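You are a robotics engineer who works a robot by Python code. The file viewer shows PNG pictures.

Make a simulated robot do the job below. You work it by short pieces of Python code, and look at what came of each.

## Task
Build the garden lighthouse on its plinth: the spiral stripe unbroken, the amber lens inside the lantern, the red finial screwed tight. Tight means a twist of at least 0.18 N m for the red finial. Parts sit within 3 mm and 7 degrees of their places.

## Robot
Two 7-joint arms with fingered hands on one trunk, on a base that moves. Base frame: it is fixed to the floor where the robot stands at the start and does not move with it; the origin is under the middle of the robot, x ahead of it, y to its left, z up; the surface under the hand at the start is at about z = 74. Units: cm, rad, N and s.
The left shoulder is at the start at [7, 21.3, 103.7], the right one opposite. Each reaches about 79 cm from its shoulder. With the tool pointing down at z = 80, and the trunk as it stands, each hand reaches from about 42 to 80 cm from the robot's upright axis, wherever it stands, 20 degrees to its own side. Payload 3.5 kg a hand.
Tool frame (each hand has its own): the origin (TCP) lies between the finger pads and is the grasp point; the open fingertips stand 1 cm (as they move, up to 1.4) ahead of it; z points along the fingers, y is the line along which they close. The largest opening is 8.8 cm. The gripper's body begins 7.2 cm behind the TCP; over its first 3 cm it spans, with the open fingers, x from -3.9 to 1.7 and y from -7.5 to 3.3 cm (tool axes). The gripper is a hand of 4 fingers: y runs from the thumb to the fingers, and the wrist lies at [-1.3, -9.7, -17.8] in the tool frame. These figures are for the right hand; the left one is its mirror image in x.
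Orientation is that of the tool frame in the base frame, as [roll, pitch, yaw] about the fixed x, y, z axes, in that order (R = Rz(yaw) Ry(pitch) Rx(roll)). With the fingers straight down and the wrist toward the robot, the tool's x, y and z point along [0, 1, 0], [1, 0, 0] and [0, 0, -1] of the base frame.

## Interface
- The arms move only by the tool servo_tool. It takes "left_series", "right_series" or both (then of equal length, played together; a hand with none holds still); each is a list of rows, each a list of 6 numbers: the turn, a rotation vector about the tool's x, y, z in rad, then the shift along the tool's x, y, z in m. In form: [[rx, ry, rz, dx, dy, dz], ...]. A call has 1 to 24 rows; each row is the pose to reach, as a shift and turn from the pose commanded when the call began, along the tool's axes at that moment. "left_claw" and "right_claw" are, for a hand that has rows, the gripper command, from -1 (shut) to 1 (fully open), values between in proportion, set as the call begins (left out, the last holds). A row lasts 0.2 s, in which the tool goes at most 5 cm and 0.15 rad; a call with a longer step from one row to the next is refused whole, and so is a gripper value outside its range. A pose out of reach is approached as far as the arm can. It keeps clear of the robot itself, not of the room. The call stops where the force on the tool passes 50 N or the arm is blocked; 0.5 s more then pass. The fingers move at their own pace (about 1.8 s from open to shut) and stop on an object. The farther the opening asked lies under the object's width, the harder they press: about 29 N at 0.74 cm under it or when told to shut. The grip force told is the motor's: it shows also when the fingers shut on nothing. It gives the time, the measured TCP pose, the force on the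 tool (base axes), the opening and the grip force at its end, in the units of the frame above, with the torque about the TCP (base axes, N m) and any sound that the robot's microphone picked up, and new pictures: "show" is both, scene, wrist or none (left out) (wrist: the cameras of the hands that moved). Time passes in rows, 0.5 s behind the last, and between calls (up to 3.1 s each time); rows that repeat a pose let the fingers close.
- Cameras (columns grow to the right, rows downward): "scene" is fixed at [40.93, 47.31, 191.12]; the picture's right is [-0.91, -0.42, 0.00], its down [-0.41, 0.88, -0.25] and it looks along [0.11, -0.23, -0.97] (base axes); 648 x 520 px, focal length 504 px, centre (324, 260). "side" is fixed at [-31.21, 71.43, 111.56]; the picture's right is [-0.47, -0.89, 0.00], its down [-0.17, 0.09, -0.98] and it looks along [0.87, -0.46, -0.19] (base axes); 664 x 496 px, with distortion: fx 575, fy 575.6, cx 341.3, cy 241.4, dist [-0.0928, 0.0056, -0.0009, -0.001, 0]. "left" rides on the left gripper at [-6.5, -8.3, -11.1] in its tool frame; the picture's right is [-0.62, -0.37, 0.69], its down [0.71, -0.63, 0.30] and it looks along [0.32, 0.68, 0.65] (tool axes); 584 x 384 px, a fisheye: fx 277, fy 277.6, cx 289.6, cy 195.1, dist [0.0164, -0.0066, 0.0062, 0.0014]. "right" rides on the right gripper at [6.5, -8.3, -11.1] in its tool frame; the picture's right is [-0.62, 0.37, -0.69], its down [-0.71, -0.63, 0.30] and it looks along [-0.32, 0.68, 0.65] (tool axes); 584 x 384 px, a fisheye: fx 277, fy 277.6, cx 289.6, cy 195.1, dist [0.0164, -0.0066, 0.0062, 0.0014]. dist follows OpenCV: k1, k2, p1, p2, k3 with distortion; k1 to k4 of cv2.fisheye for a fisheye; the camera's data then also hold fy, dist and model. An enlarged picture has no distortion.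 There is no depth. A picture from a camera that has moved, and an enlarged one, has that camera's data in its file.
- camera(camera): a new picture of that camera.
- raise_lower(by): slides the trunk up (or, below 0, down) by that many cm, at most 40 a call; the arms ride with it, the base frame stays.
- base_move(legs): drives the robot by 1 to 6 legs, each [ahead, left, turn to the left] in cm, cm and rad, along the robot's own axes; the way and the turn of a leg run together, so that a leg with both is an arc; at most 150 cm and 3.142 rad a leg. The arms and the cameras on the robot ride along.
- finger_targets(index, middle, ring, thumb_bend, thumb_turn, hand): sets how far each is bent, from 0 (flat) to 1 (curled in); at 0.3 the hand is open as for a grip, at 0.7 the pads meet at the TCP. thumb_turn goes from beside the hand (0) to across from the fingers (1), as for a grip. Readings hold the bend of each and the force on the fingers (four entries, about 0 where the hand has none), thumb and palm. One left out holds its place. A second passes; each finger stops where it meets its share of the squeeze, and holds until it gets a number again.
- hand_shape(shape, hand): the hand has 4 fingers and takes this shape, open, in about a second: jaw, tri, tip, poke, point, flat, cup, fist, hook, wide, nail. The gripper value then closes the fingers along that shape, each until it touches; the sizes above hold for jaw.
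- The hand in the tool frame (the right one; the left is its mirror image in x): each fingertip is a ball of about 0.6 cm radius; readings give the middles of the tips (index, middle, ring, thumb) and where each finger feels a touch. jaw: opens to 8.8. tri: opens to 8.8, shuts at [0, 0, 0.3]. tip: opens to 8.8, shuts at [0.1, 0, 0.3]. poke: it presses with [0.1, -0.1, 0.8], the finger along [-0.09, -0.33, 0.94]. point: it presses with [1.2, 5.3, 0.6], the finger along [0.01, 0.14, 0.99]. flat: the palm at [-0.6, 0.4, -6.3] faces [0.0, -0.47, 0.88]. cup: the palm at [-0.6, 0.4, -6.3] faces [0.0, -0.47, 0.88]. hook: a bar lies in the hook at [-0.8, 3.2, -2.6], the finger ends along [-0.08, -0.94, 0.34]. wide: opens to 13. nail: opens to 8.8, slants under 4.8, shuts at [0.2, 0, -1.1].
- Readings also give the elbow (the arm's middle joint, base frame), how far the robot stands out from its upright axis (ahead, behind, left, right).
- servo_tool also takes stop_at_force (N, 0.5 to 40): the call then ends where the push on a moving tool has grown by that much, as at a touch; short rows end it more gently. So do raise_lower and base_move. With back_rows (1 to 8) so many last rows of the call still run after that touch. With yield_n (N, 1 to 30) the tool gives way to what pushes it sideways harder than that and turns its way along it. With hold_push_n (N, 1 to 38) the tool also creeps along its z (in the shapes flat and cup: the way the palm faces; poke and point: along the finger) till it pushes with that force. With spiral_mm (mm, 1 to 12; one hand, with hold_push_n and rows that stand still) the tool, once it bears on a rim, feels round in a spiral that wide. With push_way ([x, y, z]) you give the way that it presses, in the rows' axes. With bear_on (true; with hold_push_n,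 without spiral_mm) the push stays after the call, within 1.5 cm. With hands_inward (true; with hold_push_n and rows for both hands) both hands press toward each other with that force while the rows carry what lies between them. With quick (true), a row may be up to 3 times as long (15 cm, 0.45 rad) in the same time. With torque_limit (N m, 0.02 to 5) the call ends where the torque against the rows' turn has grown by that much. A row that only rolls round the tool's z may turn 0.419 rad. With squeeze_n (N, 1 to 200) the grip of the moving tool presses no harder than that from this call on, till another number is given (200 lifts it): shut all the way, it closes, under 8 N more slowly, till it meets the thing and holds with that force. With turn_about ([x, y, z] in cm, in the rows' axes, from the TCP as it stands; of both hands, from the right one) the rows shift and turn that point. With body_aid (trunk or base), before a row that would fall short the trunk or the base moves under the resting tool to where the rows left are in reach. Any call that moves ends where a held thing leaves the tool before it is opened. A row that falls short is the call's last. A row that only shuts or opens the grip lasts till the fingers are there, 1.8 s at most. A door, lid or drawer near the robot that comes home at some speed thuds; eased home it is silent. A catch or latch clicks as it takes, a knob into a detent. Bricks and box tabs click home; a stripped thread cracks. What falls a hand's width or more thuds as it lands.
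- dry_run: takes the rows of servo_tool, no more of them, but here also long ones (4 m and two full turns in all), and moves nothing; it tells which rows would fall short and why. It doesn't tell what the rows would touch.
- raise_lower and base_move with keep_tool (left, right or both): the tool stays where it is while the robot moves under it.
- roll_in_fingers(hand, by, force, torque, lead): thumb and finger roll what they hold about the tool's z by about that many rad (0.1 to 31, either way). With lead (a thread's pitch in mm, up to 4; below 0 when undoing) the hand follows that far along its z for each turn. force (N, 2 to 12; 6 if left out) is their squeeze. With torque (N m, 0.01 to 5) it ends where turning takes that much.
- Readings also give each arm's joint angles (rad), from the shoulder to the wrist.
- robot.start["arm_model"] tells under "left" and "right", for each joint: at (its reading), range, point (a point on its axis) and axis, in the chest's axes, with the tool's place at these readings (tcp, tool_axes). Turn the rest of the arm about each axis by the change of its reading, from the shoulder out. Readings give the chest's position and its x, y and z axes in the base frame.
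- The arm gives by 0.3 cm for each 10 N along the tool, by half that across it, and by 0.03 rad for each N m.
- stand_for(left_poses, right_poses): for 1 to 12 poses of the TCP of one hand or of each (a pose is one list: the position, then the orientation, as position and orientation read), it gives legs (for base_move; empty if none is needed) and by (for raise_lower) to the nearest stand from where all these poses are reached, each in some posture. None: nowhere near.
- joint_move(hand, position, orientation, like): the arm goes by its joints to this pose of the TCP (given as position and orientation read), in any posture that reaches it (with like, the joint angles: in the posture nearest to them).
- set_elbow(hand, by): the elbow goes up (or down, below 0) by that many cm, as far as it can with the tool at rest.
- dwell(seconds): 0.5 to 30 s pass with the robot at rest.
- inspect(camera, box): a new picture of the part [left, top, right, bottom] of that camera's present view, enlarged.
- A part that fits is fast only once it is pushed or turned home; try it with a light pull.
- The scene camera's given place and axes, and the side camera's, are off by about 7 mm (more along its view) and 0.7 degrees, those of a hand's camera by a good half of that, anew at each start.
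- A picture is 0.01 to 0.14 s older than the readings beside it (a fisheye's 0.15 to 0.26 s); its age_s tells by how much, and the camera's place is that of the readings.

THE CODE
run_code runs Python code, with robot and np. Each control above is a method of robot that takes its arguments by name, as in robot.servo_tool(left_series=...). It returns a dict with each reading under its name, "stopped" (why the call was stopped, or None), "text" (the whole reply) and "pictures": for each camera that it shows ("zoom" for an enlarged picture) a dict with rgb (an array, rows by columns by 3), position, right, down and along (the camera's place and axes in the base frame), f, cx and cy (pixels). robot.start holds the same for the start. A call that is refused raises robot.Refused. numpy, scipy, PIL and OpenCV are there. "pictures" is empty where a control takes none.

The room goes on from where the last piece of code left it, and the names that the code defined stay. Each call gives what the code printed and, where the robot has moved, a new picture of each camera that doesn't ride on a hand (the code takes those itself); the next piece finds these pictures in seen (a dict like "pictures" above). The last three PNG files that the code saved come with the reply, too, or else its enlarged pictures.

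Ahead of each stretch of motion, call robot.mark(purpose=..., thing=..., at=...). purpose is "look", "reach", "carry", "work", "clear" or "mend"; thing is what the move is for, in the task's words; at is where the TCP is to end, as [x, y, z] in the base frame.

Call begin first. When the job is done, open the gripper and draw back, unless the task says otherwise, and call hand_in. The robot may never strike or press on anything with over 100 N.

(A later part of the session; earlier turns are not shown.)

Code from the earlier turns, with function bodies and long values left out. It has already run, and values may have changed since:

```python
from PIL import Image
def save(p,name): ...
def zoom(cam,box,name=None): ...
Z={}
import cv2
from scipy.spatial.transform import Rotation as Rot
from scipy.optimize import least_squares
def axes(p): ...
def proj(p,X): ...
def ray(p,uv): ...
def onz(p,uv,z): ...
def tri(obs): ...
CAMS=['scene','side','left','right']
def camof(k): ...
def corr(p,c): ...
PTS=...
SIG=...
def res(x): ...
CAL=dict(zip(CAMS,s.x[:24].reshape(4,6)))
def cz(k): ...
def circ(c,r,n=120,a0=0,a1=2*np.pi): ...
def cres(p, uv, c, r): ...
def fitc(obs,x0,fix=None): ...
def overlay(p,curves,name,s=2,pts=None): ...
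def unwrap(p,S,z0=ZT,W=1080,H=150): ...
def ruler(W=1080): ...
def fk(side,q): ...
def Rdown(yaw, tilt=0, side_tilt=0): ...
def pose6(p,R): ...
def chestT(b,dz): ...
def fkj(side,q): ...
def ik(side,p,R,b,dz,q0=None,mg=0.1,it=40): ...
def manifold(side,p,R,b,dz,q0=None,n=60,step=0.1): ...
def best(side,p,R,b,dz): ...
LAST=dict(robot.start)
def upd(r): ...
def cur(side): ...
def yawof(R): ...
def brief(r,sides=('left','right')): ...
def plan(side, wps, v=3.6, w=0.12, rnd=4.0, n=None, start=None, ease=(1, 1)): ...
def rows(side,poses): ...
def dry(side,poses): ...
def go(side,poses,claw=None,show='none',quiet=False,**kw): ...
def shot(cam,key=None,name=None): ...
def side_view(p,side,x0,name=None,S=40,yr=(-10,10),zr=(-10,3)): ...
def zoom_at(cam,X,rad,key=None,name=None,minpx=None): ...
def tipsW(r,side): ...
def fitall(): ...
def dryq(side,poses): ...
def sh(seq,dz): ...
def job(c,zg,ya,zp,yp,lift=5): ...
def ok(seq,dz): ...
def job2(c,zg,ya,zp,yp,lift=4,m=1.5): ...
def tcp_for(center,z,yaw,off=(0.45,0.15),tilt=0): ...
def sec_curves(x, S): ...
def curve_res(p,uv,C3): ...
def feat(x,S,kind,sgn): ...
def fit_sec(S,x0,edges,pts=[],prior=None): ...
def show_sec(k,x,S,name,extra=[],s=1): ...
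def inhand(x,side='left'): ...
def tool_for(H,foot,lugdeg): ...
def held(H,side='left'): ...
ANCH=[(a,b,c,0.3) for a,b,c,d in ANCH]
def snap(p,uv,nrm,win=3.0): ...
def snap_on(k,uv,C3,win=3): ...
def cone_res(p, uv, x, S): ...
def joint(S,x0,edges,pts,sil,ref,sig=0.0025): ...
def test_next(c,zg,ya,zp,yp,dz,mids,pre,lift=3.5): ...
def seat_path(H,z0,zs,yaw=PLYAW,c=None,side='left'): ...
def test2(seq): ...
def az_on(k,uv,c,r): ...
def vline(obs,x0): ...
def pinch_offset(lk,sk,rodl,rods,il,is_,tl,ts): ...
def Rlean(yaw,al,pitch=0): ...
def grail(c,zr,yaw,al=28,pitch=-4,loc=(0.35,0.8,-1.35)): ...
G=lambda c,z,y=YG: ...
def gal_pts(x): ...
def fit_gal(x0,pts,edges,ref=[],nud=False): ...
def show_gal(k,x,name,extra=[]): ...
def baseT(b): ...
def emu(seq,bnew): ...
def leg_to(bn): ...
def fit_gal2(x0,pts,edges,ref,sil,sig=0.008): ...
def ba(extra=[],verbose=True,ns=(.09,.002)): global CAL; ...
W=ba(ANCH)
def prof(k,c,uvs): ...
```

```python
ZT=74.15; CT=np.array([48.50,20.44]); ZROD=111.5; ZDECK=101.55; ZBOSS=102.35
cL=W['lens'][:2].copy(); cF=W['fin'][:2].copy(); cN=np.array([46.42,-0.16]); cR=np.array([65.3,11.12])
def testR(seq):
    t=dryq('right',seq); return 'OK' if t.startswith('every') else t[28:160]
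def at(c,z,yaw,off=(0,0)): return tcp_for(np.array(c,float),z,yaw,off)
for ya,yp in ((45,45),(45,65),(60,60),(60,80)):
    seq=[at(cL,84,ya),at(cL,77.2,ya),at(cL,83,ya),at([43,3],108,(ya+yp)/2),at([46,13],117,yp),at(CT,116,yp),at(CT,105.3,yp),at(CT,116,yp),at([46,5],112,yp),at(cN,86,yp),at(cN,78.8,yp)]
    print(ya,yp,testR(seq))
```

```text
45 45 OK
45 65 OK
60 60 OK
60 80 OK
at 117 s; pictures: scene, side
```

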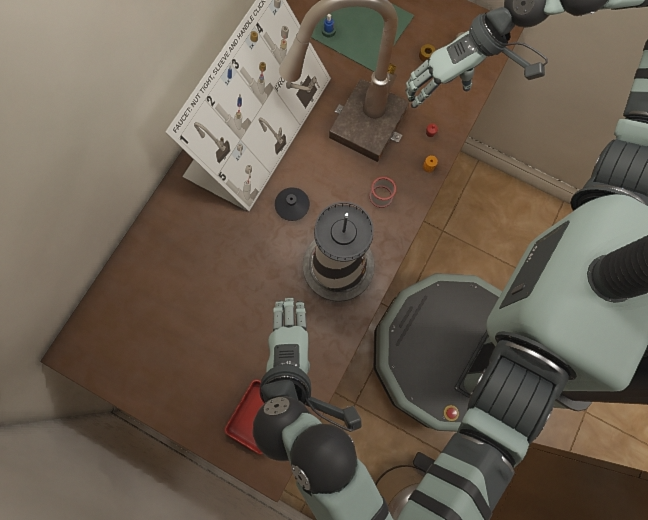

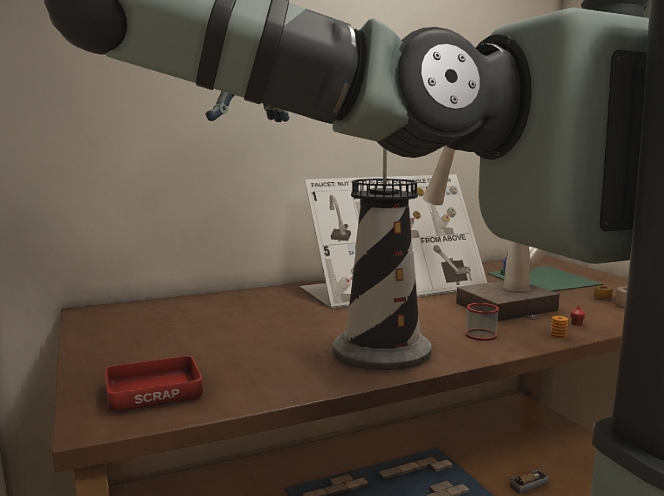

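```python
YR=55
robot.mark(purpose='reach',thing='amber lens',at=[38.8,-12.5,77.2])
r=upd(robot.hand_shape(shape='tri',hand='right'))
ps=plan('right',[at(cL,87,YR),at(cL,80.0,YR)],v=4.0,rnd=4)
r=go('right',ps,claw=0.25); print(r['right_fingertips'])
def cyl(c,z0,z1,r): return [circ([*c,z0],r,60),circ([*c,z1],r,60)]
zoom_at('right',[*cL,78],5,'r_38'); overlay(cz('r_38'),cyl(cL,ZT,77.75,1.46),'z1.png',s=1,pts=tipsW(LAST,'right'))
zoom_at('side',[*cL,79],6,'si_38'); overlay(cz('si_38'),cyl(cL,ZT,77.75,1.46),'z2.png',s=1,pts=tipsW(LAST,'right'))
```

```text
t 120.3 stopped: None | base [4.94, 17.55, -0.127] chest z 114.81
  right [ 38.81 -12.51  79.86] yaw 55.0 lean [ 0.07 -0.09] F [-0.1, -0.8, 1.2] M [-0.02, -0.01, 0.0] w 5.48 grip 0.0 [0.0, 0.1, 0.1, 0.1, 0.1, 0.0]
     q [1.97, 1.283, 0.567, 2.084, 0.379, -0.08, -2.009] elbow [15.19, -33.44, 116.26]
[[0.75, 3.44, 0.35], [-0.64, 3.32, 0.31], [-2.09, -0.57, -4.58], [0.03, -3.39, 0.28]]
at 120 s; pictures: scene, side, z1.png, z2.png
```

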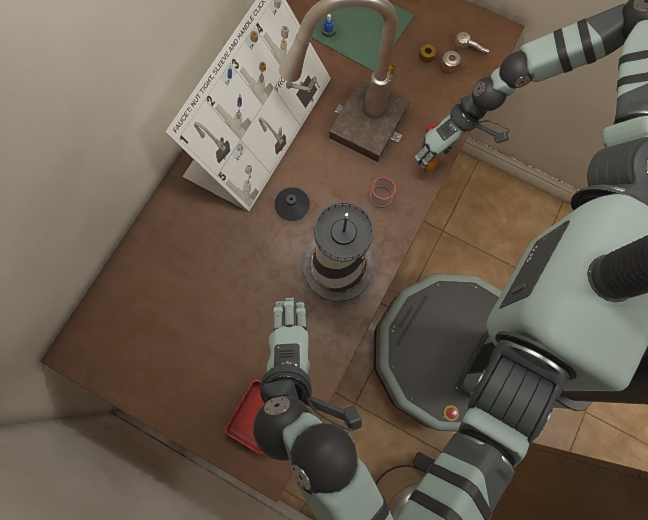

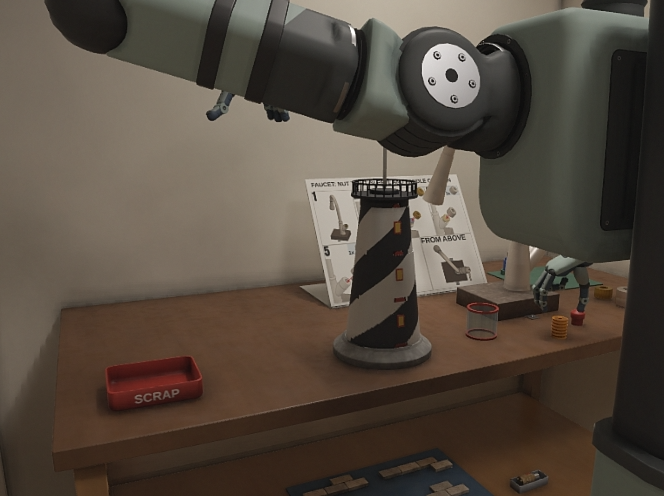

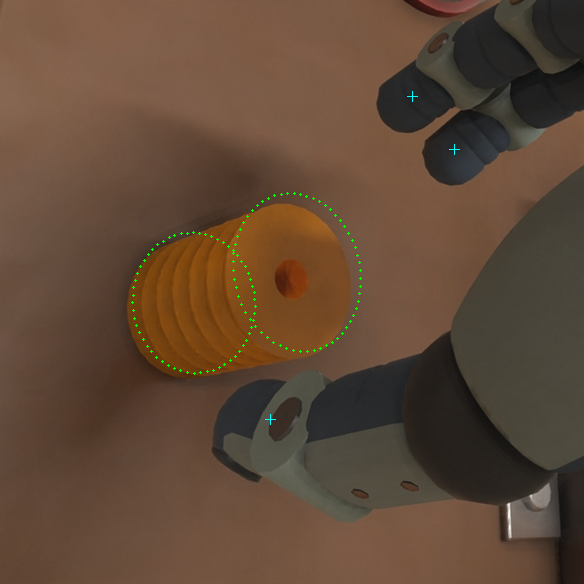

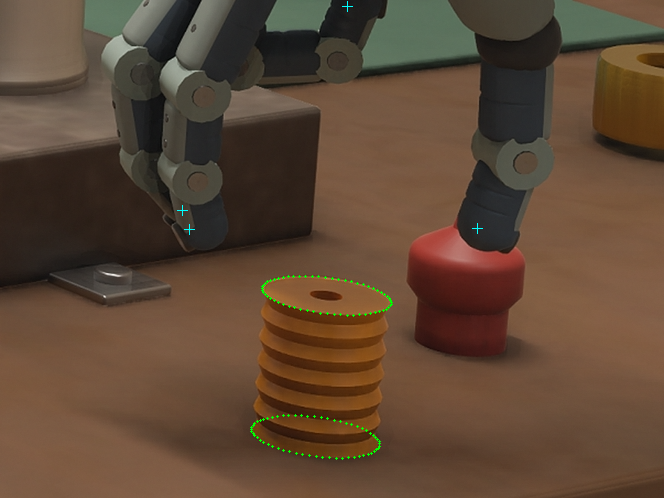

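```python
P,R=cur('right')
r=go('right',plan('right',[(P+R@np.array([0,0.05,2.65]),R)],n=3),claw=0.05)
r=upd(robot.servo_tool(right_series=[[0]*6]*3,right_claw=-1,squeeze_n=9)); brief(r,('right',)); print(r.get('right_touch'),r['right_fingertips'],r.get('right_mean force'))
zoom_at('right',[*cL,77],4,'r_39'); overlay(cz('r_39'),cyl(cL,ZT,77.75,1.46),'z1.png',s=1,pts=tipsW(LAST,'right'))
zoom_at('side',[*cL,78],5,'si_39'); overlay(cz('si_39'),cyl(cL,ZT,77.75,1.46),'z2.png',s=1,pts=tipsW(LAST,'right'))
```

```text
t 121.4 stopped: None | base [4.94, 17.55, -0.127] chest z 114.81
  right [ 38.83 -12.42  77.44] yaw 55.0 lean [ 0.01 -0.19] F [0.8, -0.7, 0.6] M [0.02, 0.0, -0.01] w 4.6 grip 0.1 [0.0, 0.0, 0.1, 0.0, 0.0, 0.0]
     q [1.869, 1.222, 0.559, 2.033, 0.271, -0.068, -2.025] elbow [16.81, -32.98, 115.81]
t 123.3 stopped: None | base [4.94, 17.55, -0.127] chest z 114.81
  right [ 38.85 -12.45  77.42] yaw 55.0 lean [ 0.01 -0.19] F [-0.9, 0.6, -0.4] M [0.0, -0.03, -0.03] w 1.98 grip 8.9 [3.8, 4.5, 0.0, 0.1, 7.8, 0.0]
     q [1.868, 1.222, 0.559, 2.032, 0.271, -0.068, -2.026] elbow [16.81, -32.98, 115.81]
[[0.62, 1.03, 0.27], [-0.64, 1.23, 0.31], None, [-0.14, -1.39, 0.31]] [[0.76, 1.34, 0.2], [-0.7, 1.53, 0.38], [-2.05, -0.56, -5.18], [0.07, -1.8, 0.25]] [-0.01, 0.08, 0.22]
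at 123 s; pictures: scene, side, z1.png, z2.png
```

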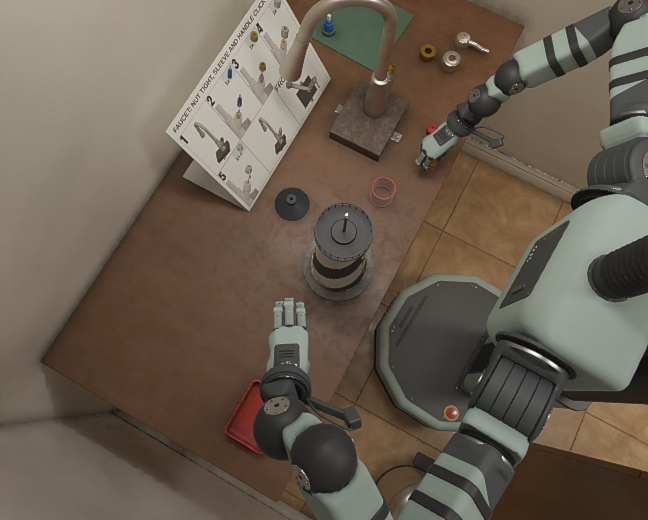

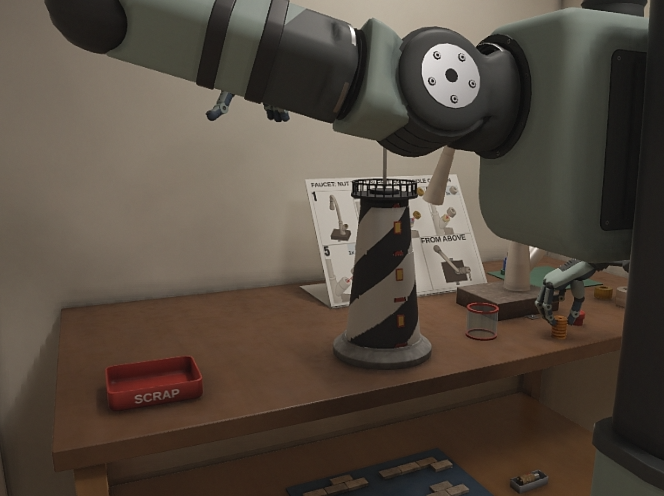

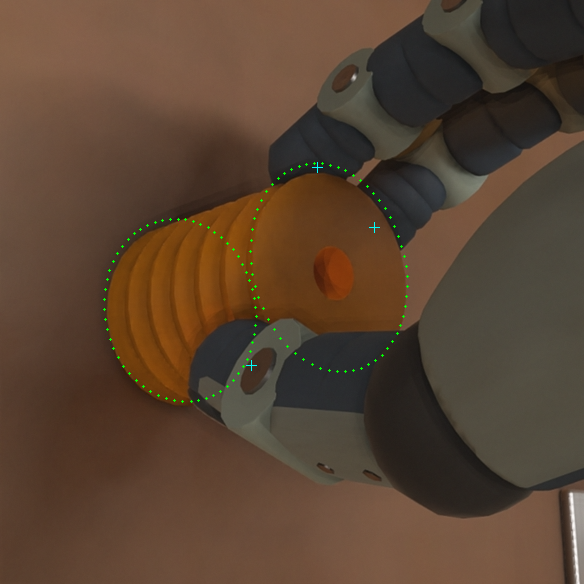

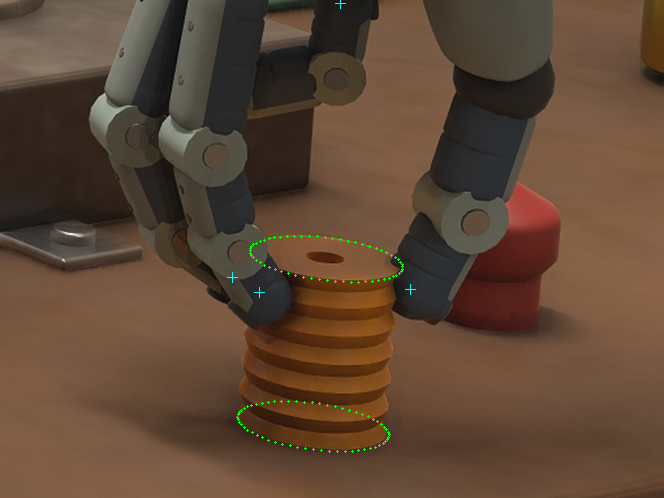

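```python
HL=inhand(np.array([cL[0],cL[1],ZT,0,0,0]),'right')
P,R=cur('right'); T=tool_for(HL,[*CT,ZROD+1.0],5)
ps=plan('right',[(P+[0,0.3,5],R),tool_for(HL,[42.5,1,105],2),tool_for(HL,[46.5,13,114.8],5),T],v=3.9,rnd=5)
t=dryq('right',ps+[tool_for(HL,[*CT,ZBOSS],5)]); print(len(ps),t,np.array([p for p,_ in ps])[-8:]); assert t.startswith('every')
robot.mark(purpose='carry',thing='amber lens',at=[48.5,20.5,105.6])
r=go('right',ps); print(r.get('right_touch'))
zoom_at('right',[*CT,113],4,'r_40','z1.png'); zoom_at('left',[*CT,113],4.5,'l_40','z2.png'); zoom_at('scene',[*CT,113],6,'sc_40','z3.png');
```

```text
17 every row is in reach [[ 42.87   1.89 108.46]
 [ 43.72   4.49 111.06]
 [ 44.68   7.37 113.41]
 [ 45.63  10.26 115.69]
 [ 46.59  13.35 116.95]
 [ 47.55  16.7  116.9 ]
 [ 48.3   19.49 116.09]
 [ 48.58  20.52 115.77]]
t 127.9 stopped: None | base [4.94, 17.55, -0.127] chest z 114.78
  right [ 48.48  20.24 116.03] yaw 59.9 lean [0.05 0.08] F [0.0, 0.1, 0.1] M [-0.02, 0.01, 0.0] w 1.95 grip 8.7 [3.9, 4.4, 0.0, 0.0, 7.6, 0.0]
     q [2.478, 0.237, 1.237, 1.669, 0.63, -0.567, -0.867] elbow [26.95, -11.2, 137.24]
[[0.62, 0.99, 0.35], [-0.6, 1.18, 0.28], None, [-0.09, -1.41, 0.32]]
at 128 s; pictures: scene, side, z1.png, z2.png, z3.png
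```

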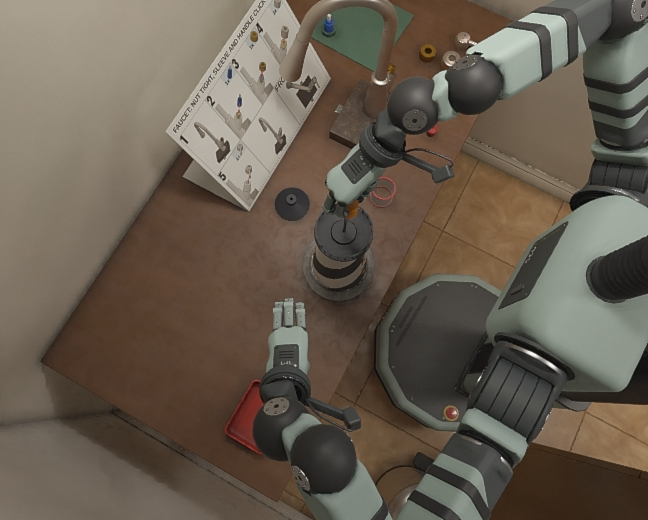

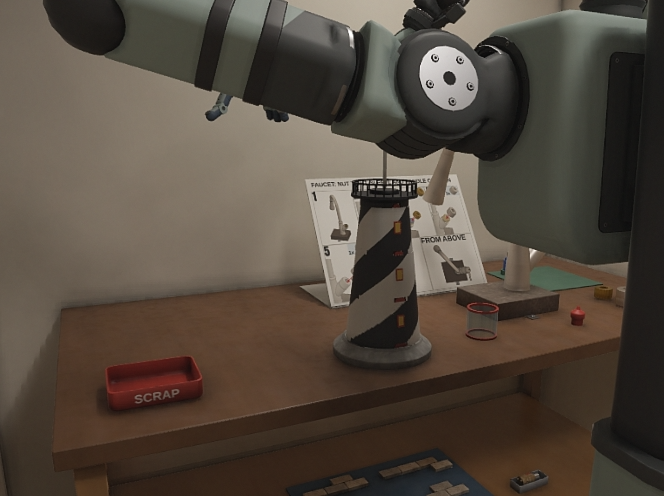

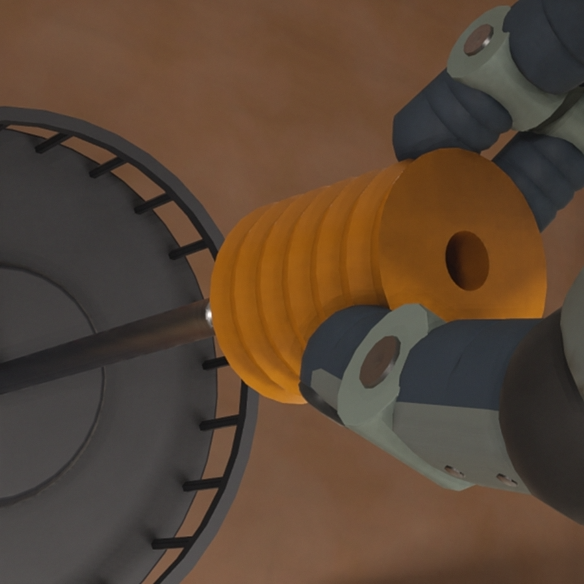

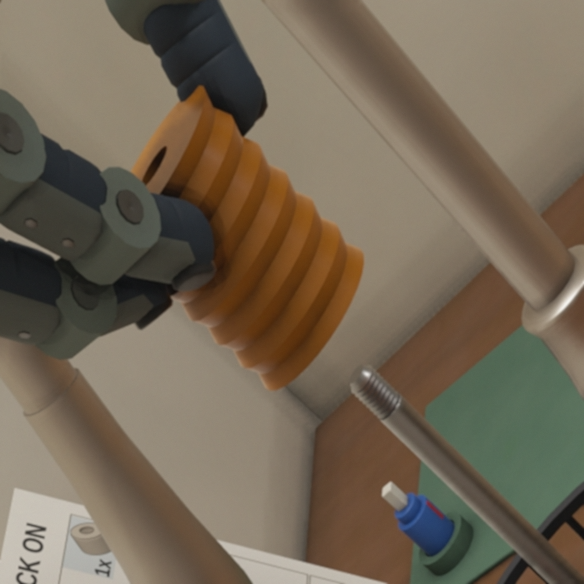

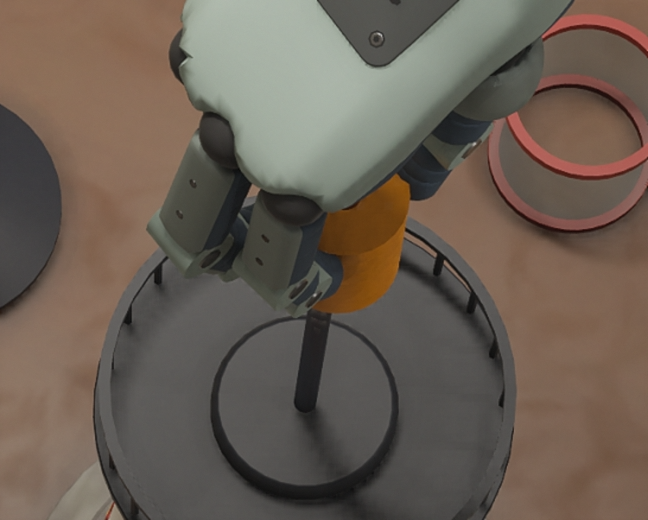

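```python
def rev_pts(x,h,r=0,n=360):
    R=Rot.from_rotvec([x[3],x[4],0]).as_matrix()
    return (circ([0,0,h],r,n) if r>0 else np.array([[0,0,h]]))@R.T+x[:3]
def line_res(p,uv,a,b):
    A,B=proj(p,[a,b]); t=(B-A)/np.linalg.norm(B-A); e=np.atleast_2d(uv)-A; return e[:,0]*t[1]-e[:,1]*t[0]
def cyl_res(p,uv,x,r): return cone_res(p,uv,x,dict(r0=r,r1=r,h=1.0))
def fit_rev(x0,pts,edges,rodline,refpts,refc=[],sil=[],sig=0.012,tiltsig=0.1,quiet=False):
    ks=sorted({e[0] for e in pts+edges+rodline+refpts+refc+sil})
    def f(y):
        x=y[:5]; cam={k:corr(cz(k),np.r_[0,0,0,y[5+2*i:7+2*i],0]) for i,k in enumerate(ks)}
        r=[proj(cam[k],rev_pts(x,h))[0]-uv for k,h,uv in pts]+[curve_res(cam[k],uv,rev_pts(x,h,rr)) for k,(rr,h),uv in edges]
        r+=[cyl_res(cam[k],uv,x,rr) for k,rr,uv in sil]
        r+=[2*line_res(cam[k],uv,[*CT,ZBOSS],[*CT,ZROD]) for k,uv in rodline]+[proj(cam[k],X)[0]-uv for k,X,uv in refpts]+[curve_res(cam[k],uv,C3) for k,C3,uv in refc]
        r+=[y[5:]/sig,x[3:]/tiltsig]; return np.concatenate(r)
    s=least_squares(f,np.r_[x0[:5],np.zeros(2*len(ks))],loss='soft_l1',x_scale=[1,1,1,.1,.1]+[.01]*(2*len(ks))); x=s.x[:5]
    print('foot',x[:3],'off',x[:2]-CT,'tilt',np.degrees(x[3:5]),'rms',round(float(np.sqrt(np.mean(s.fun**2))),2),'nudge',dict(zip(ks,np.degrees(s.x[5:]).reshape(-1,2).round(2).tolist())))
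    if not quiet: print(np.round(s.fun,1))
    return np.r_[x,x0[5]]
def snapE(x,E,win=2.5): return [(k,rh,snap_on(k,uv,rev_pts(x,rh[1],rh[0]),win)) for k,rh,uv in E]
def midline(k,pairs,win=3):
    out=[]
    for a,b in pairs:
        a=np.array(a,float);b=np.array(b,float);n=(b-a)/np.linalg.norm(b-a); q,_=snap(Z[k],np.array([a,b]),np.array([n,n]),win); out.append(q.mean(0))
    return (k,np.array(out))
x0=held(HL,'right')
E=[('r_40',(1.46,3.6),[(380,250),(450,148),(547,275),(510,182),(400,172)]),('r_40',(1.46,0),[(211,300),(224,243),(240,378),(285,403)]),
   ('l_40',(1.46,0),[(363,258),(335,325),(275,390),(305,362),(355,290)]),('l_40',(1.46,3.6),[(201,86),(165,120)]),('sc_40',(1.46,3.6),[(410,195),(360,254)]),('sc_40',(1.46,0),[(345,313),(392,284)])]
rl=[midline('r_40',[((30,353),(38,384)),((185,306),(195,343))]),midline('l_40',[((410,405),(391,425)),((530,532),(514,548))]),midline('sc_40',[((306,325),(329,328)),((296,390),(318,393))])]; print(rl)
xL=fit_rev(x0,[('r_40',3.6,(467,261)),('l_40',3.6,(155,165))],snapE(x0,E),rl,[('l_40',[*CT,ZROD],(360,376)),('sc_40',[*CT,ZBOSS],(305,403))],
   refc=[('r_40',circ([*CT,99.65+3.88],5.37,360),[(0,106),(130,146),(215,232),(258,400),(230,520)])])
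print(x0[:3])
```

```text
[('r_40', array([[ 34.05, 368.68],
       [189.71, 323.43]])), ('l_40', array([[399.57, 415.98],
       [521.63, 540.37]])), ('sc_40', array([[316.58, 326.38],
       [306.22, 391.39]]))]
foot [ 48.46  20.27 112.82] off [-0.04 -0.17] tilt [2.71 0.9 ] rms 1.9 nudge {'l_40': [-0.14, 0.01], 'r_40': [0.51, 0.1], 'sc_40': [-0.03, -0.01]}
[ 0.6  1.5 -1.7 -0.3  2.8 -0.1  2.5  1.5  0.4  0.1  0.9  0.7  0.5  0.4 -0.4  0.8  1.1 -0.1  1.2 -0.3 -3.7  0.3  2.7 -2.7  3.4 -2.6 -0.7  6.6 -0.2  1.  -0.5
  1.3  0.6 -4.2 -1.4  1.3  2.4  0.1 -4.6 -0.2  0.   0.7  0.1 -0.  -0.   0.5  0.2]
[ 48.41  20.18 112.76]
at 128 s; pictures: none, as the robot has not moved
```

```python
HL=inhand(xL,'right'); yl=np.degrees(xL[5])
ps=plan('right',[tool_for(HL,[*CT,112.0],yl)],n=3)+[tool_for(HL,[*CT,z],yl) for z in (111.75,111.5,111.25,111.0,110.6,110.2)]
r=go('right',ps,stop_at_force=2.5); print(r.get('right_touch'))
x=held(HL,'right'); print(x[:3],np.degrees(x[3:]))
zoom_at('right',[*CT,112],4,'r_41','z1.png'); zoom_at('left',[*CT,112],4.5,'l_41','z2.png');
```

```text
t 130.3 stopped: stopped in row 9 (right hand): the force on the tool changed by as much as was asked; the commanded pose now lies on the row's line, as far along as the tool got | base [4.94, 17.55, -0.127] chest z 114.78
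  right [ 48.56  20.75 113.77] yaw 59.8 lean [ 0.8  -2.62] F [0.1, -0.3, 1.2] M [0.0, -0.02, 0.0] w 1.95 grip 9.4 [3.8, 4.8, 0.0, 0.0, 8.0, 0.1]
     q [2.471, 0.195, 1.213, 1.688, 0.632, -0.524, -0.867] elbow [27.43, -10.47, 137.23]
[[0.62, 1.08, 0.33], [-0.57, 1.28, 0.36], None, [0.06, -1.43, 0.28]]
[ 48.58  20.63 110.56] [0.01 0.14 4.89]
at 130 s; pictures: scene, side, z1.png, z2.png
```

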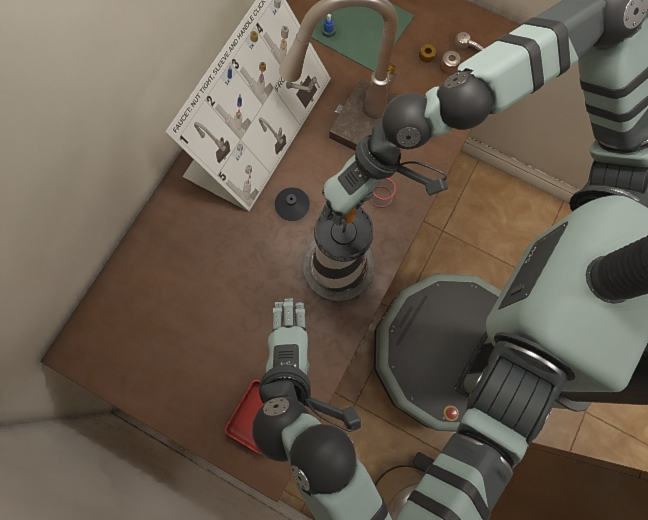

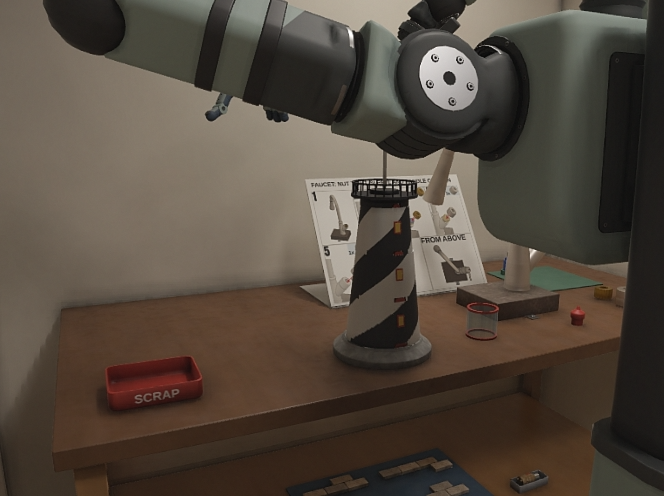

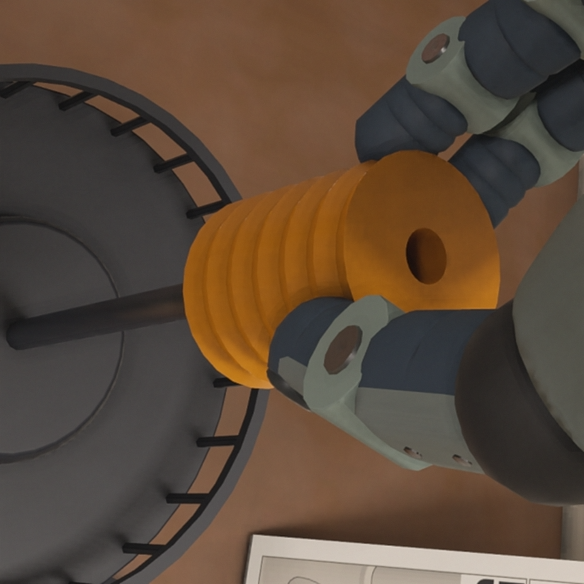

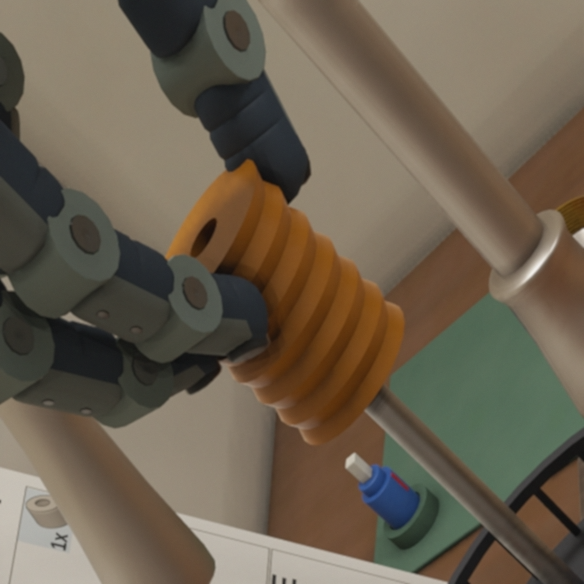

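```python
x0=held(HL,'right')
E=[('r_41',(1.46,3.6),[(344,240),(412,151),(499,265),(465,180),(362,175)]),('r_41',(1.46,0),[(184,290),(196,236),(212,363),(255,388)]),
   ('l_41',(1.46,0),[(404,315),(377,381),(316,444),(346,418),(396,346)]),('l_41',(1.46,3.6),[(251,160),(212,195)])]
rl=[midline('r_41',[((40,316),(47,343)),((165,289),(172,323))]),midline('l_41',[((400,401),(382,420)),((530,536),(514,553))])]; print(rl)
xL=fit_rev(x0,[('r_41',3.6,(426,256)),('l_41',3.6,(204,237))],snapE(x0,E),rl,[('r_41',[*CT,ZBOSS],(15,335))],sig=0.006)
print(x0[:3])
```

```text
[('r_41', array([[ 43.58, 329.81],
       [168.09, 303.98]])), ('l_41', array([[390.82, 410.69],
       [521.43, 545.1 ]]))]
foot [ 48.62  20.39 110.71] off [ 0.12 -0.05] tilt [0.27 0.94] rms 3.53 nudge {'l_41': [-0.02, -0.12], 'r_41': [0.01, -0.03]}
[ 0.6  2.3 -3.3 -0.3  1.7 -0.   2.4  1.4  0.1  0.8  1.7  0.8 -0.  -1.6  6.5  1.4  9.1 -0.2  0.2 11.9  0.3 -1.  -0.4  9.5  1.9  0.6 -0.1 -0.4  0.  -0.1  0.
  0.2]
[ 48.58  20.63 110.56]
at 130 s; pictures: none, as the robot has not moved
```

```python
xL[:2]=CT+0.8*(xL[:2]-CT); xL[3:5]*=0.7
HL=inhand(xL,'right'); yl=np.degrees(xL[5])
ps=[tool_for(HL,[*CT,z],yl) for z in (110.7,110.4,110,109.5,109,108.5,108,107.5,107,106.5,106,105.5,105,104.5,104,103.6,103.2,102.85,102.55,102.3,102.05)]
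r=go('right',ps,stop_at_force=3.5); print(r.get('right_touch'),r['right_finger forces'])
x=held(HL,'right'); print(x[:3],np.degrees(x[3:]))
zoom_at('right',x[:3]+[0,0,3],6,'r_42','z1.png'); zoom_at('left',[*CT,107],7,'l_42','z2.png'); zoom_at('side',[*CT,104],6,'si_42','z3.png');
```

```text
t 131.5 stopped: stopped in row 4 (right hand): the force on the tool changed by as much as was asked; the commanded pose now lies on the row's line, as far along as the tool got | base [4.94, 17.55, -0.127] chest z 114.77
  right [ 48.51  20.82 113.75] yaw 59.9 lean [ 1.5  -2.89] F [-0.4, -0.1, 0.3] M [0.01, 0.01, 0.03] w 2.05 grip 9.1 [3.6, 5.0, 0.0, 0.1, 8.1, 0.0]
     q [2.48, 0.197, 1.211, 1.7, 0.63, -0.511, -0.866] elbow [27.28, -10.35, 137.1]
[[0.62, 0.99, 0.28], [-0.58, 1.22, 0.3], None, [-0.01, -1.41, 0.15]] [3.6, 5.0, 0.0, 0.1, 8.1, 0.0]
[ 48.58  20.45 110.69] [-0.08 -0.05  5.01]
at 132 s; pictures: scene, side, z1.png, z2.png, z3.png
```

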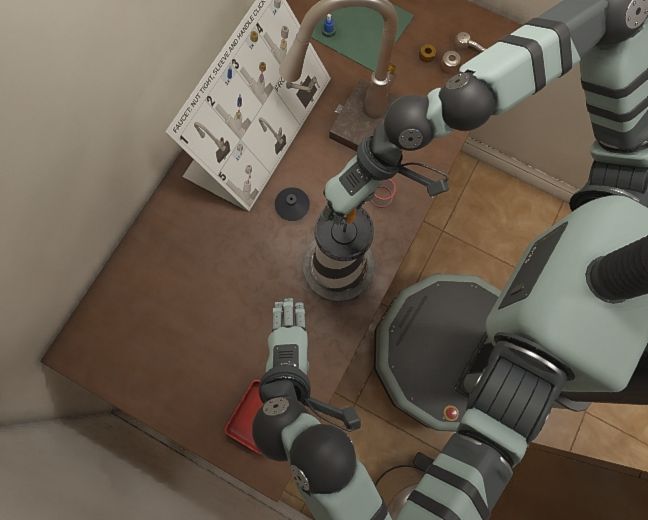

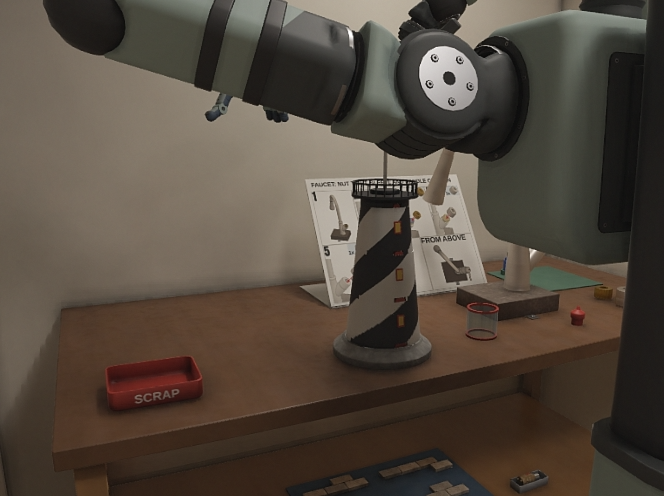

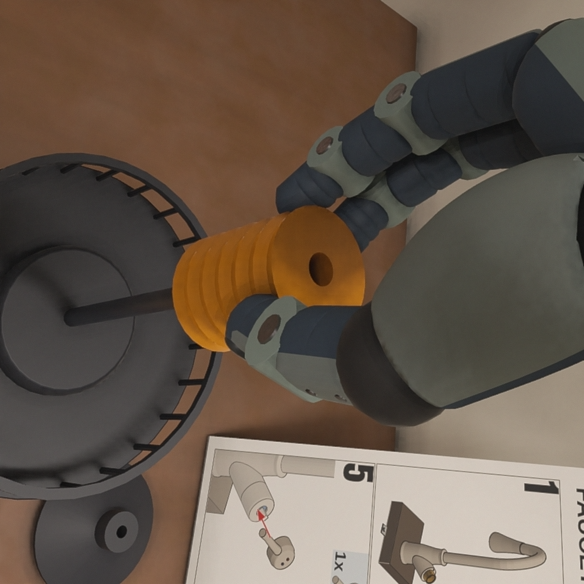

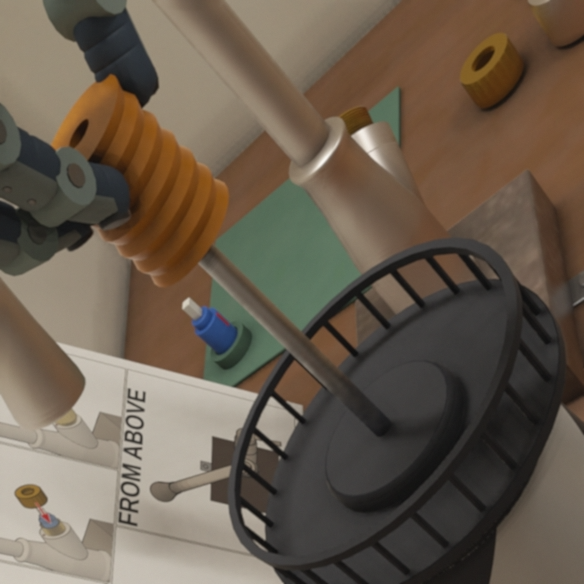

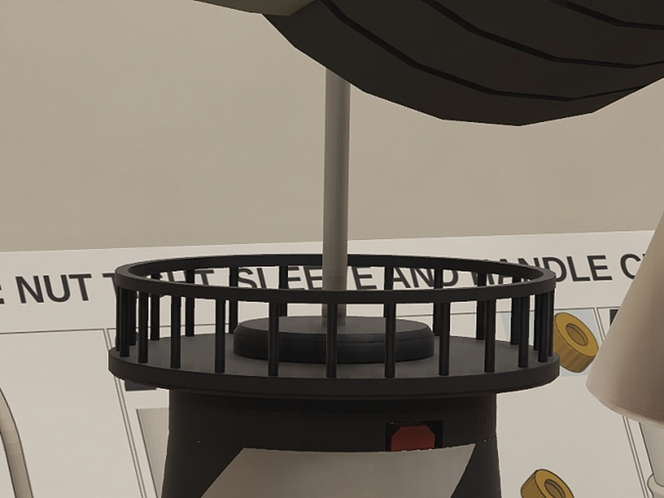

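```python
def upright(k,X,half=3.2,S=90,name=None,zr=(-3,5)):
    # view resampled on the vertical plane through X that faces the camera
    p=cz(k); n=np.r_[np.array(X[:2])-p['position'][:2],0]; n/=np.linalg.norm(n); u=np.array([n[1],-n[0],0])
    a=np.arange(-half,half,1/S); b=np.arange(zr[1],zr[0],-1/S); A,B=np.meshgrid(a,b)
    Q=np.array(X)+A[...,None]*u+B[...,None]*np.array([0,0,1.]); uv=proj(p,Q.reshape(-1,3)).reshape(*A.shape,2).astype('float32')
    im=cv2.remap(np.asarray(p['rgb']).astype('uint8'),uv[...,0],uv[...,1],cv2.INTER_CUBIC)
    if name:
        o=np.clip(im*1.4,0,255).astype('uint8')
        for t in np.arange(-3,3.1,1): cv2.line(o,(int((t+half)*S),0),(int((t+half)*S),12),(0,255,0),1)
        for y in range(0,o.shape[0],8): o[y,int(half*S)]=(0,255,255)
        Image.fromarray(o).save(name)
    print(k,'right is',u[:2]); return im,u
zoom_at('right',[*CT,111],4.5,'r_43'); zoom_at('left',[*CT,111],4.5,'l_43')
imr,ur=upright('r_43',[*CT,110.7],name='z1.png',zr=(-5.5,4.5),S=70); iml,ul=upright('l_43',[*CT,110.7],name='z2.png',zr=(-4,4.5),S=70)
def orange_edges(im,S,half,ztop):
    f=im.astype(float); m=(f[...,0]>1.9*f[...,2])&(f[...,0]>60)&((f[...,0]-f[...,2])/(f[...,0]+1)>0.72)
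    out=[]
    for y in range(0,im.shape[0],14):
        xs=np.where(m[y])[0]
        if len(xs)>20: out.append((round(ztop-y/S,2),round(xs[0]/S-half,2),round(xs[-1]/S-half,2),round((xs[0]+xs[-1])/2/S-half,3)))
    return out
print(*orange_edges(imr,70,3.2,4.5),sep='\n'); print(); print(*orange_edges(iml,70,3.2,4.5),sep='\n')
```

```text
r_43 right is [ 0.34 -0.94]
l_43 right is [-0.91 -0.41]
(4.5, np.float64(-0.77), np.float64(0.99), np.float64(0.107))
(4.3, np.float64(-0.99), np.float64(0.97), np.float64(-0.007))
(4.1, np.float64(-1.1), np.float64(0.94), np.float64(-0.079))
(3.9, np.float64(-1.19), np.float64(0.91), np.float64(-0.136))
(3.7, np.float64(-1.24), np.float64(0.9), np.float64(-0.171))
(3.5, np.float64(-1.27), np.float64(0.89), np.float64(-0.193))
(3.3, np.float64(-1.26), np.float64(0.86), np.float64(-0.2))
(3.1, np.float64(-1.23), np.float64(0.86), np.float64(-0.186))
(2.9, np.float64(-1.24), np.float64(0.8), np.float64(-0.221))
(2.7, np.float64(-1.24), np.float64(0.67), np.float64(-0.286))
(2.5, np.float64(-1.17), np.float64(0.57), np.float64(-0.3))
(2.3, np.float64(-1.17), np.float64(0.54), np.float64(-0.314))
(2.1, np.float64(-1.14), np.float64(0.57), np.float64(-0.286))
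(1.9, np.float64(-1.19), np.float64(0.46), np.float64(-0.364))
(1.7, np.float64(-1.17), np.float64(0.43), np.float64(-0.371))
(1.5, np.float64(-1.16), np.float64(0.4), np.float64(-0.379))
(1.3, np.float64(-1.2), np.float64(0.39), np.float64(-0.407))
(1.1, np.float64(-1.17), np.float64(0.4), np.float64(-0.386))
(0.9, np.float64(-1.17), np.float64(0.43), np.float64(-0.371))
(0.7, np.float64(-1.19), np.float64(0.49), np.float64(-0.35))
(0.5, np.float64(-1.17), np.float64(0.56), np.float64(-0.307))
(0.3, np.float64(-1.19), np.float64(0.66), np.float64(-0.264))
(0.1, np.float64(-1.17), np.float64(0.79), np.float64(-0.193))
(-0.1, np.float64(-1.17), np.float64(1.0), np.float64(-0.086))
(-0.3, np.float64(-1.16), np.float64(1.59), np.float64(0.214))
(-0.5, np.float64(-1.17), np.float64(1.61), np.float64(0.221))
(-0.7, np.float64(-1.16), np.float64(1.63), np.float64(0.236))
(-0.9, np.float64(-1.11), np.float64(1.6), np.float64(0.243))
(-1.1, np.float64(-1.07), np.float64(1.54), np.float64(0.236))
(-1.3, np.float64(-0.99), np.float64(1.51), np.float64(0.264))
(-1.5, np.float64(-0.9), np.float64(1.41), np.float64(0.257))
(-1.7, np.float64(-0.76), np.float64(1.24), np.float64(0.243))
(-1.9, np.float64(-0.6), np.float64(1.07), np.float64(0.236))
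(-2.1, np.float64(-0.36), np.float64(0.81), np.float64(0.229))

(3.7, np.float64(1.11), np.float64(1.4), np.float64(1.257))
(3.1, np.float64(0.27), np.float64(1.44), np.float64(0.857))
(2.9, np.float64(0.09), np.float64(1.39), np.float64(0.736))
(2.7, np.float64(0.03), np.float64(1.24), np.float64(0.636))
(2.5, np.float64(0.09), np.float64(1.33), np.float64(0.707))
(2.3, np.float64(0.2), np.float64(1.37), np.float64(0.786))
(2.1, np.float64(0.07), np.float64(1.3), np.float64(0.686))
(1.9, np.float64(0.01), np.float64(1.33), np.float64(0.671))
(1.7, np.float64(-0.07), np.float64(1.4), np.float64(0.664))
(1.5, np.float64(-0.17), np.float64(1.34), np.float64(0.586))
(1.3, np.float64(-0.86), np.float64(1.36), np.float64(0.25))
(1.1, np.float64(-0.84), np.float64(1.43), np.float64(0.293))
(0.9, np.float64(-0.76), np.float64(1.37), np.float64(0.307))
(0.7, np.float64(-0.81), np.float64(1.39), np.float64(0.286))
(0.5, np.float64(-0.84), np.float64(1.44), np.float64(0.3))
(0.3, np.float64(-0.87), np.float64(1.4), np.float64(0.264))
(0.1, np.float64(-0.8), np.float64(1.41), np.float64(0.307))
(-0.1, np.float64(-0.84), np.float64(1.47), np.float64(0.314))
(-0.3, np.float64(-0.8), np.float64(1.3), np.float64(0.25))
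(-0.5, np.float64(-0.7), np.float64(0.81), np.float64(0.057))
at 132 s; pictures: z1.png, z2.png
```

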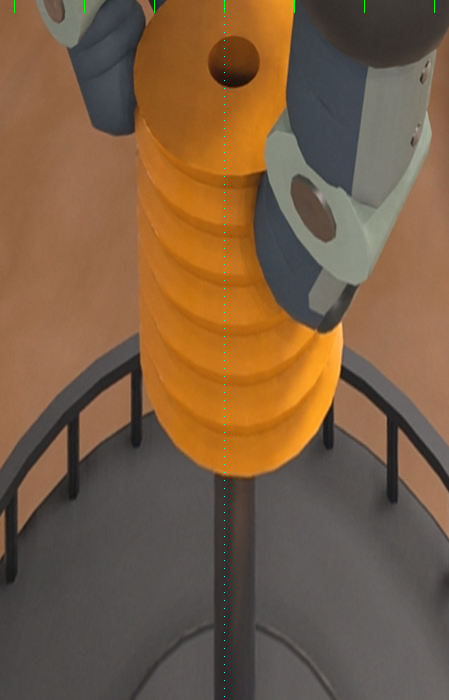

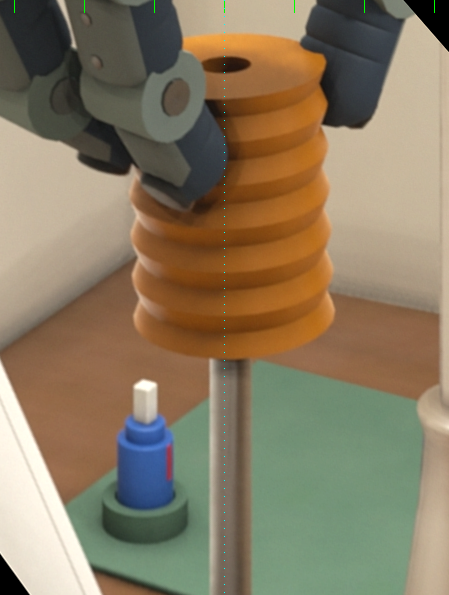

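```python
M=np.array([ur[:2],ul[:2]]); ob=np.linalg.solve(M,[0.093,0.05]); ot=np.linalg.solve(M,[-0.014,-0.05]); print(ob,ot)
zax=np.r_[(ot-ob)/3.6,1]; rv=np.cross([0,0,1],zax/np.linalg.norm(zax))
xL=np.r_[CT+ob,110.7,rv[:2],np.radians(5)]; HL=inhand(xL,'right')
ps=[tool_for(HL,[*(CT-0.15*ob),z],5) for z in (110.85,110.85,110.6,110.3,110,109.5,109,108.5,108,107.5,107,106.5,106,105.5,105,104.5,104,103.6,103.2,102.85,102.55,102.3,102.05)]
r=go('right',ps,stop_at_force=3.5); print(r.get('right_touch'),r['right_finger forces'])
x=held(HL,'right'); print(x[:3],np.degrees(x[3:]))
zoom_at('right',x[:3]+[0,0,2],6,'r_44'); zoom_at('left',x[:3]+[0,0,2],6,'l_44')
upright('r_44',[*CT,x[2]],name='z1.png',zr=(-5.5,6),S=60); upright('l_44',[*CT,x[2]],name='z2.png',zr=(-3,7.5),S=60); zoom_at('side',[*CT,104],6,'si_44','z3.png');
```

```text
[-0.01 -0.1 ] [0.04 0.03]
t 136.9 stopped: stopped in row 23 (right hand): the force on the tool changed by as much as was asked; the commanded pose now lies on the row's line, as far along as the tool got | base [4.94, 17.55, -0.127] chest z 114.77
  right [ 48.34  20.82 105.38] yaw 59.8 lean [ 2.43 -1.17] F [0.2, -0.6, 0.6] M [-0.02, -0.01, -0.02] w 2.1 grip 9.7 [4.5, 6.1, 0.0, 0.0, 8.7, 0.0]
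     q [2.344, 0.213, 1.134, 1.868, 0.531, -0.237, -0.866] elbow [30.0, -11.42, 134.45]
[[0.48, 0.97, 0.28], [-0.48, 1.15, 0.23], None, [-0.08, -1.43, 0.15]] [4.5, 6.1, 0.0, 0.0, 8.7, 0.0]
[ 48.37  20.43 102.32] [-0.38 -0.12  4.92]
r_44 right is [ 0.36 -0.93]
l_44 right is [-0.91 -0.41]
at 137 s; pictures: scene, side, z1.png, z2.png, z3.png
```

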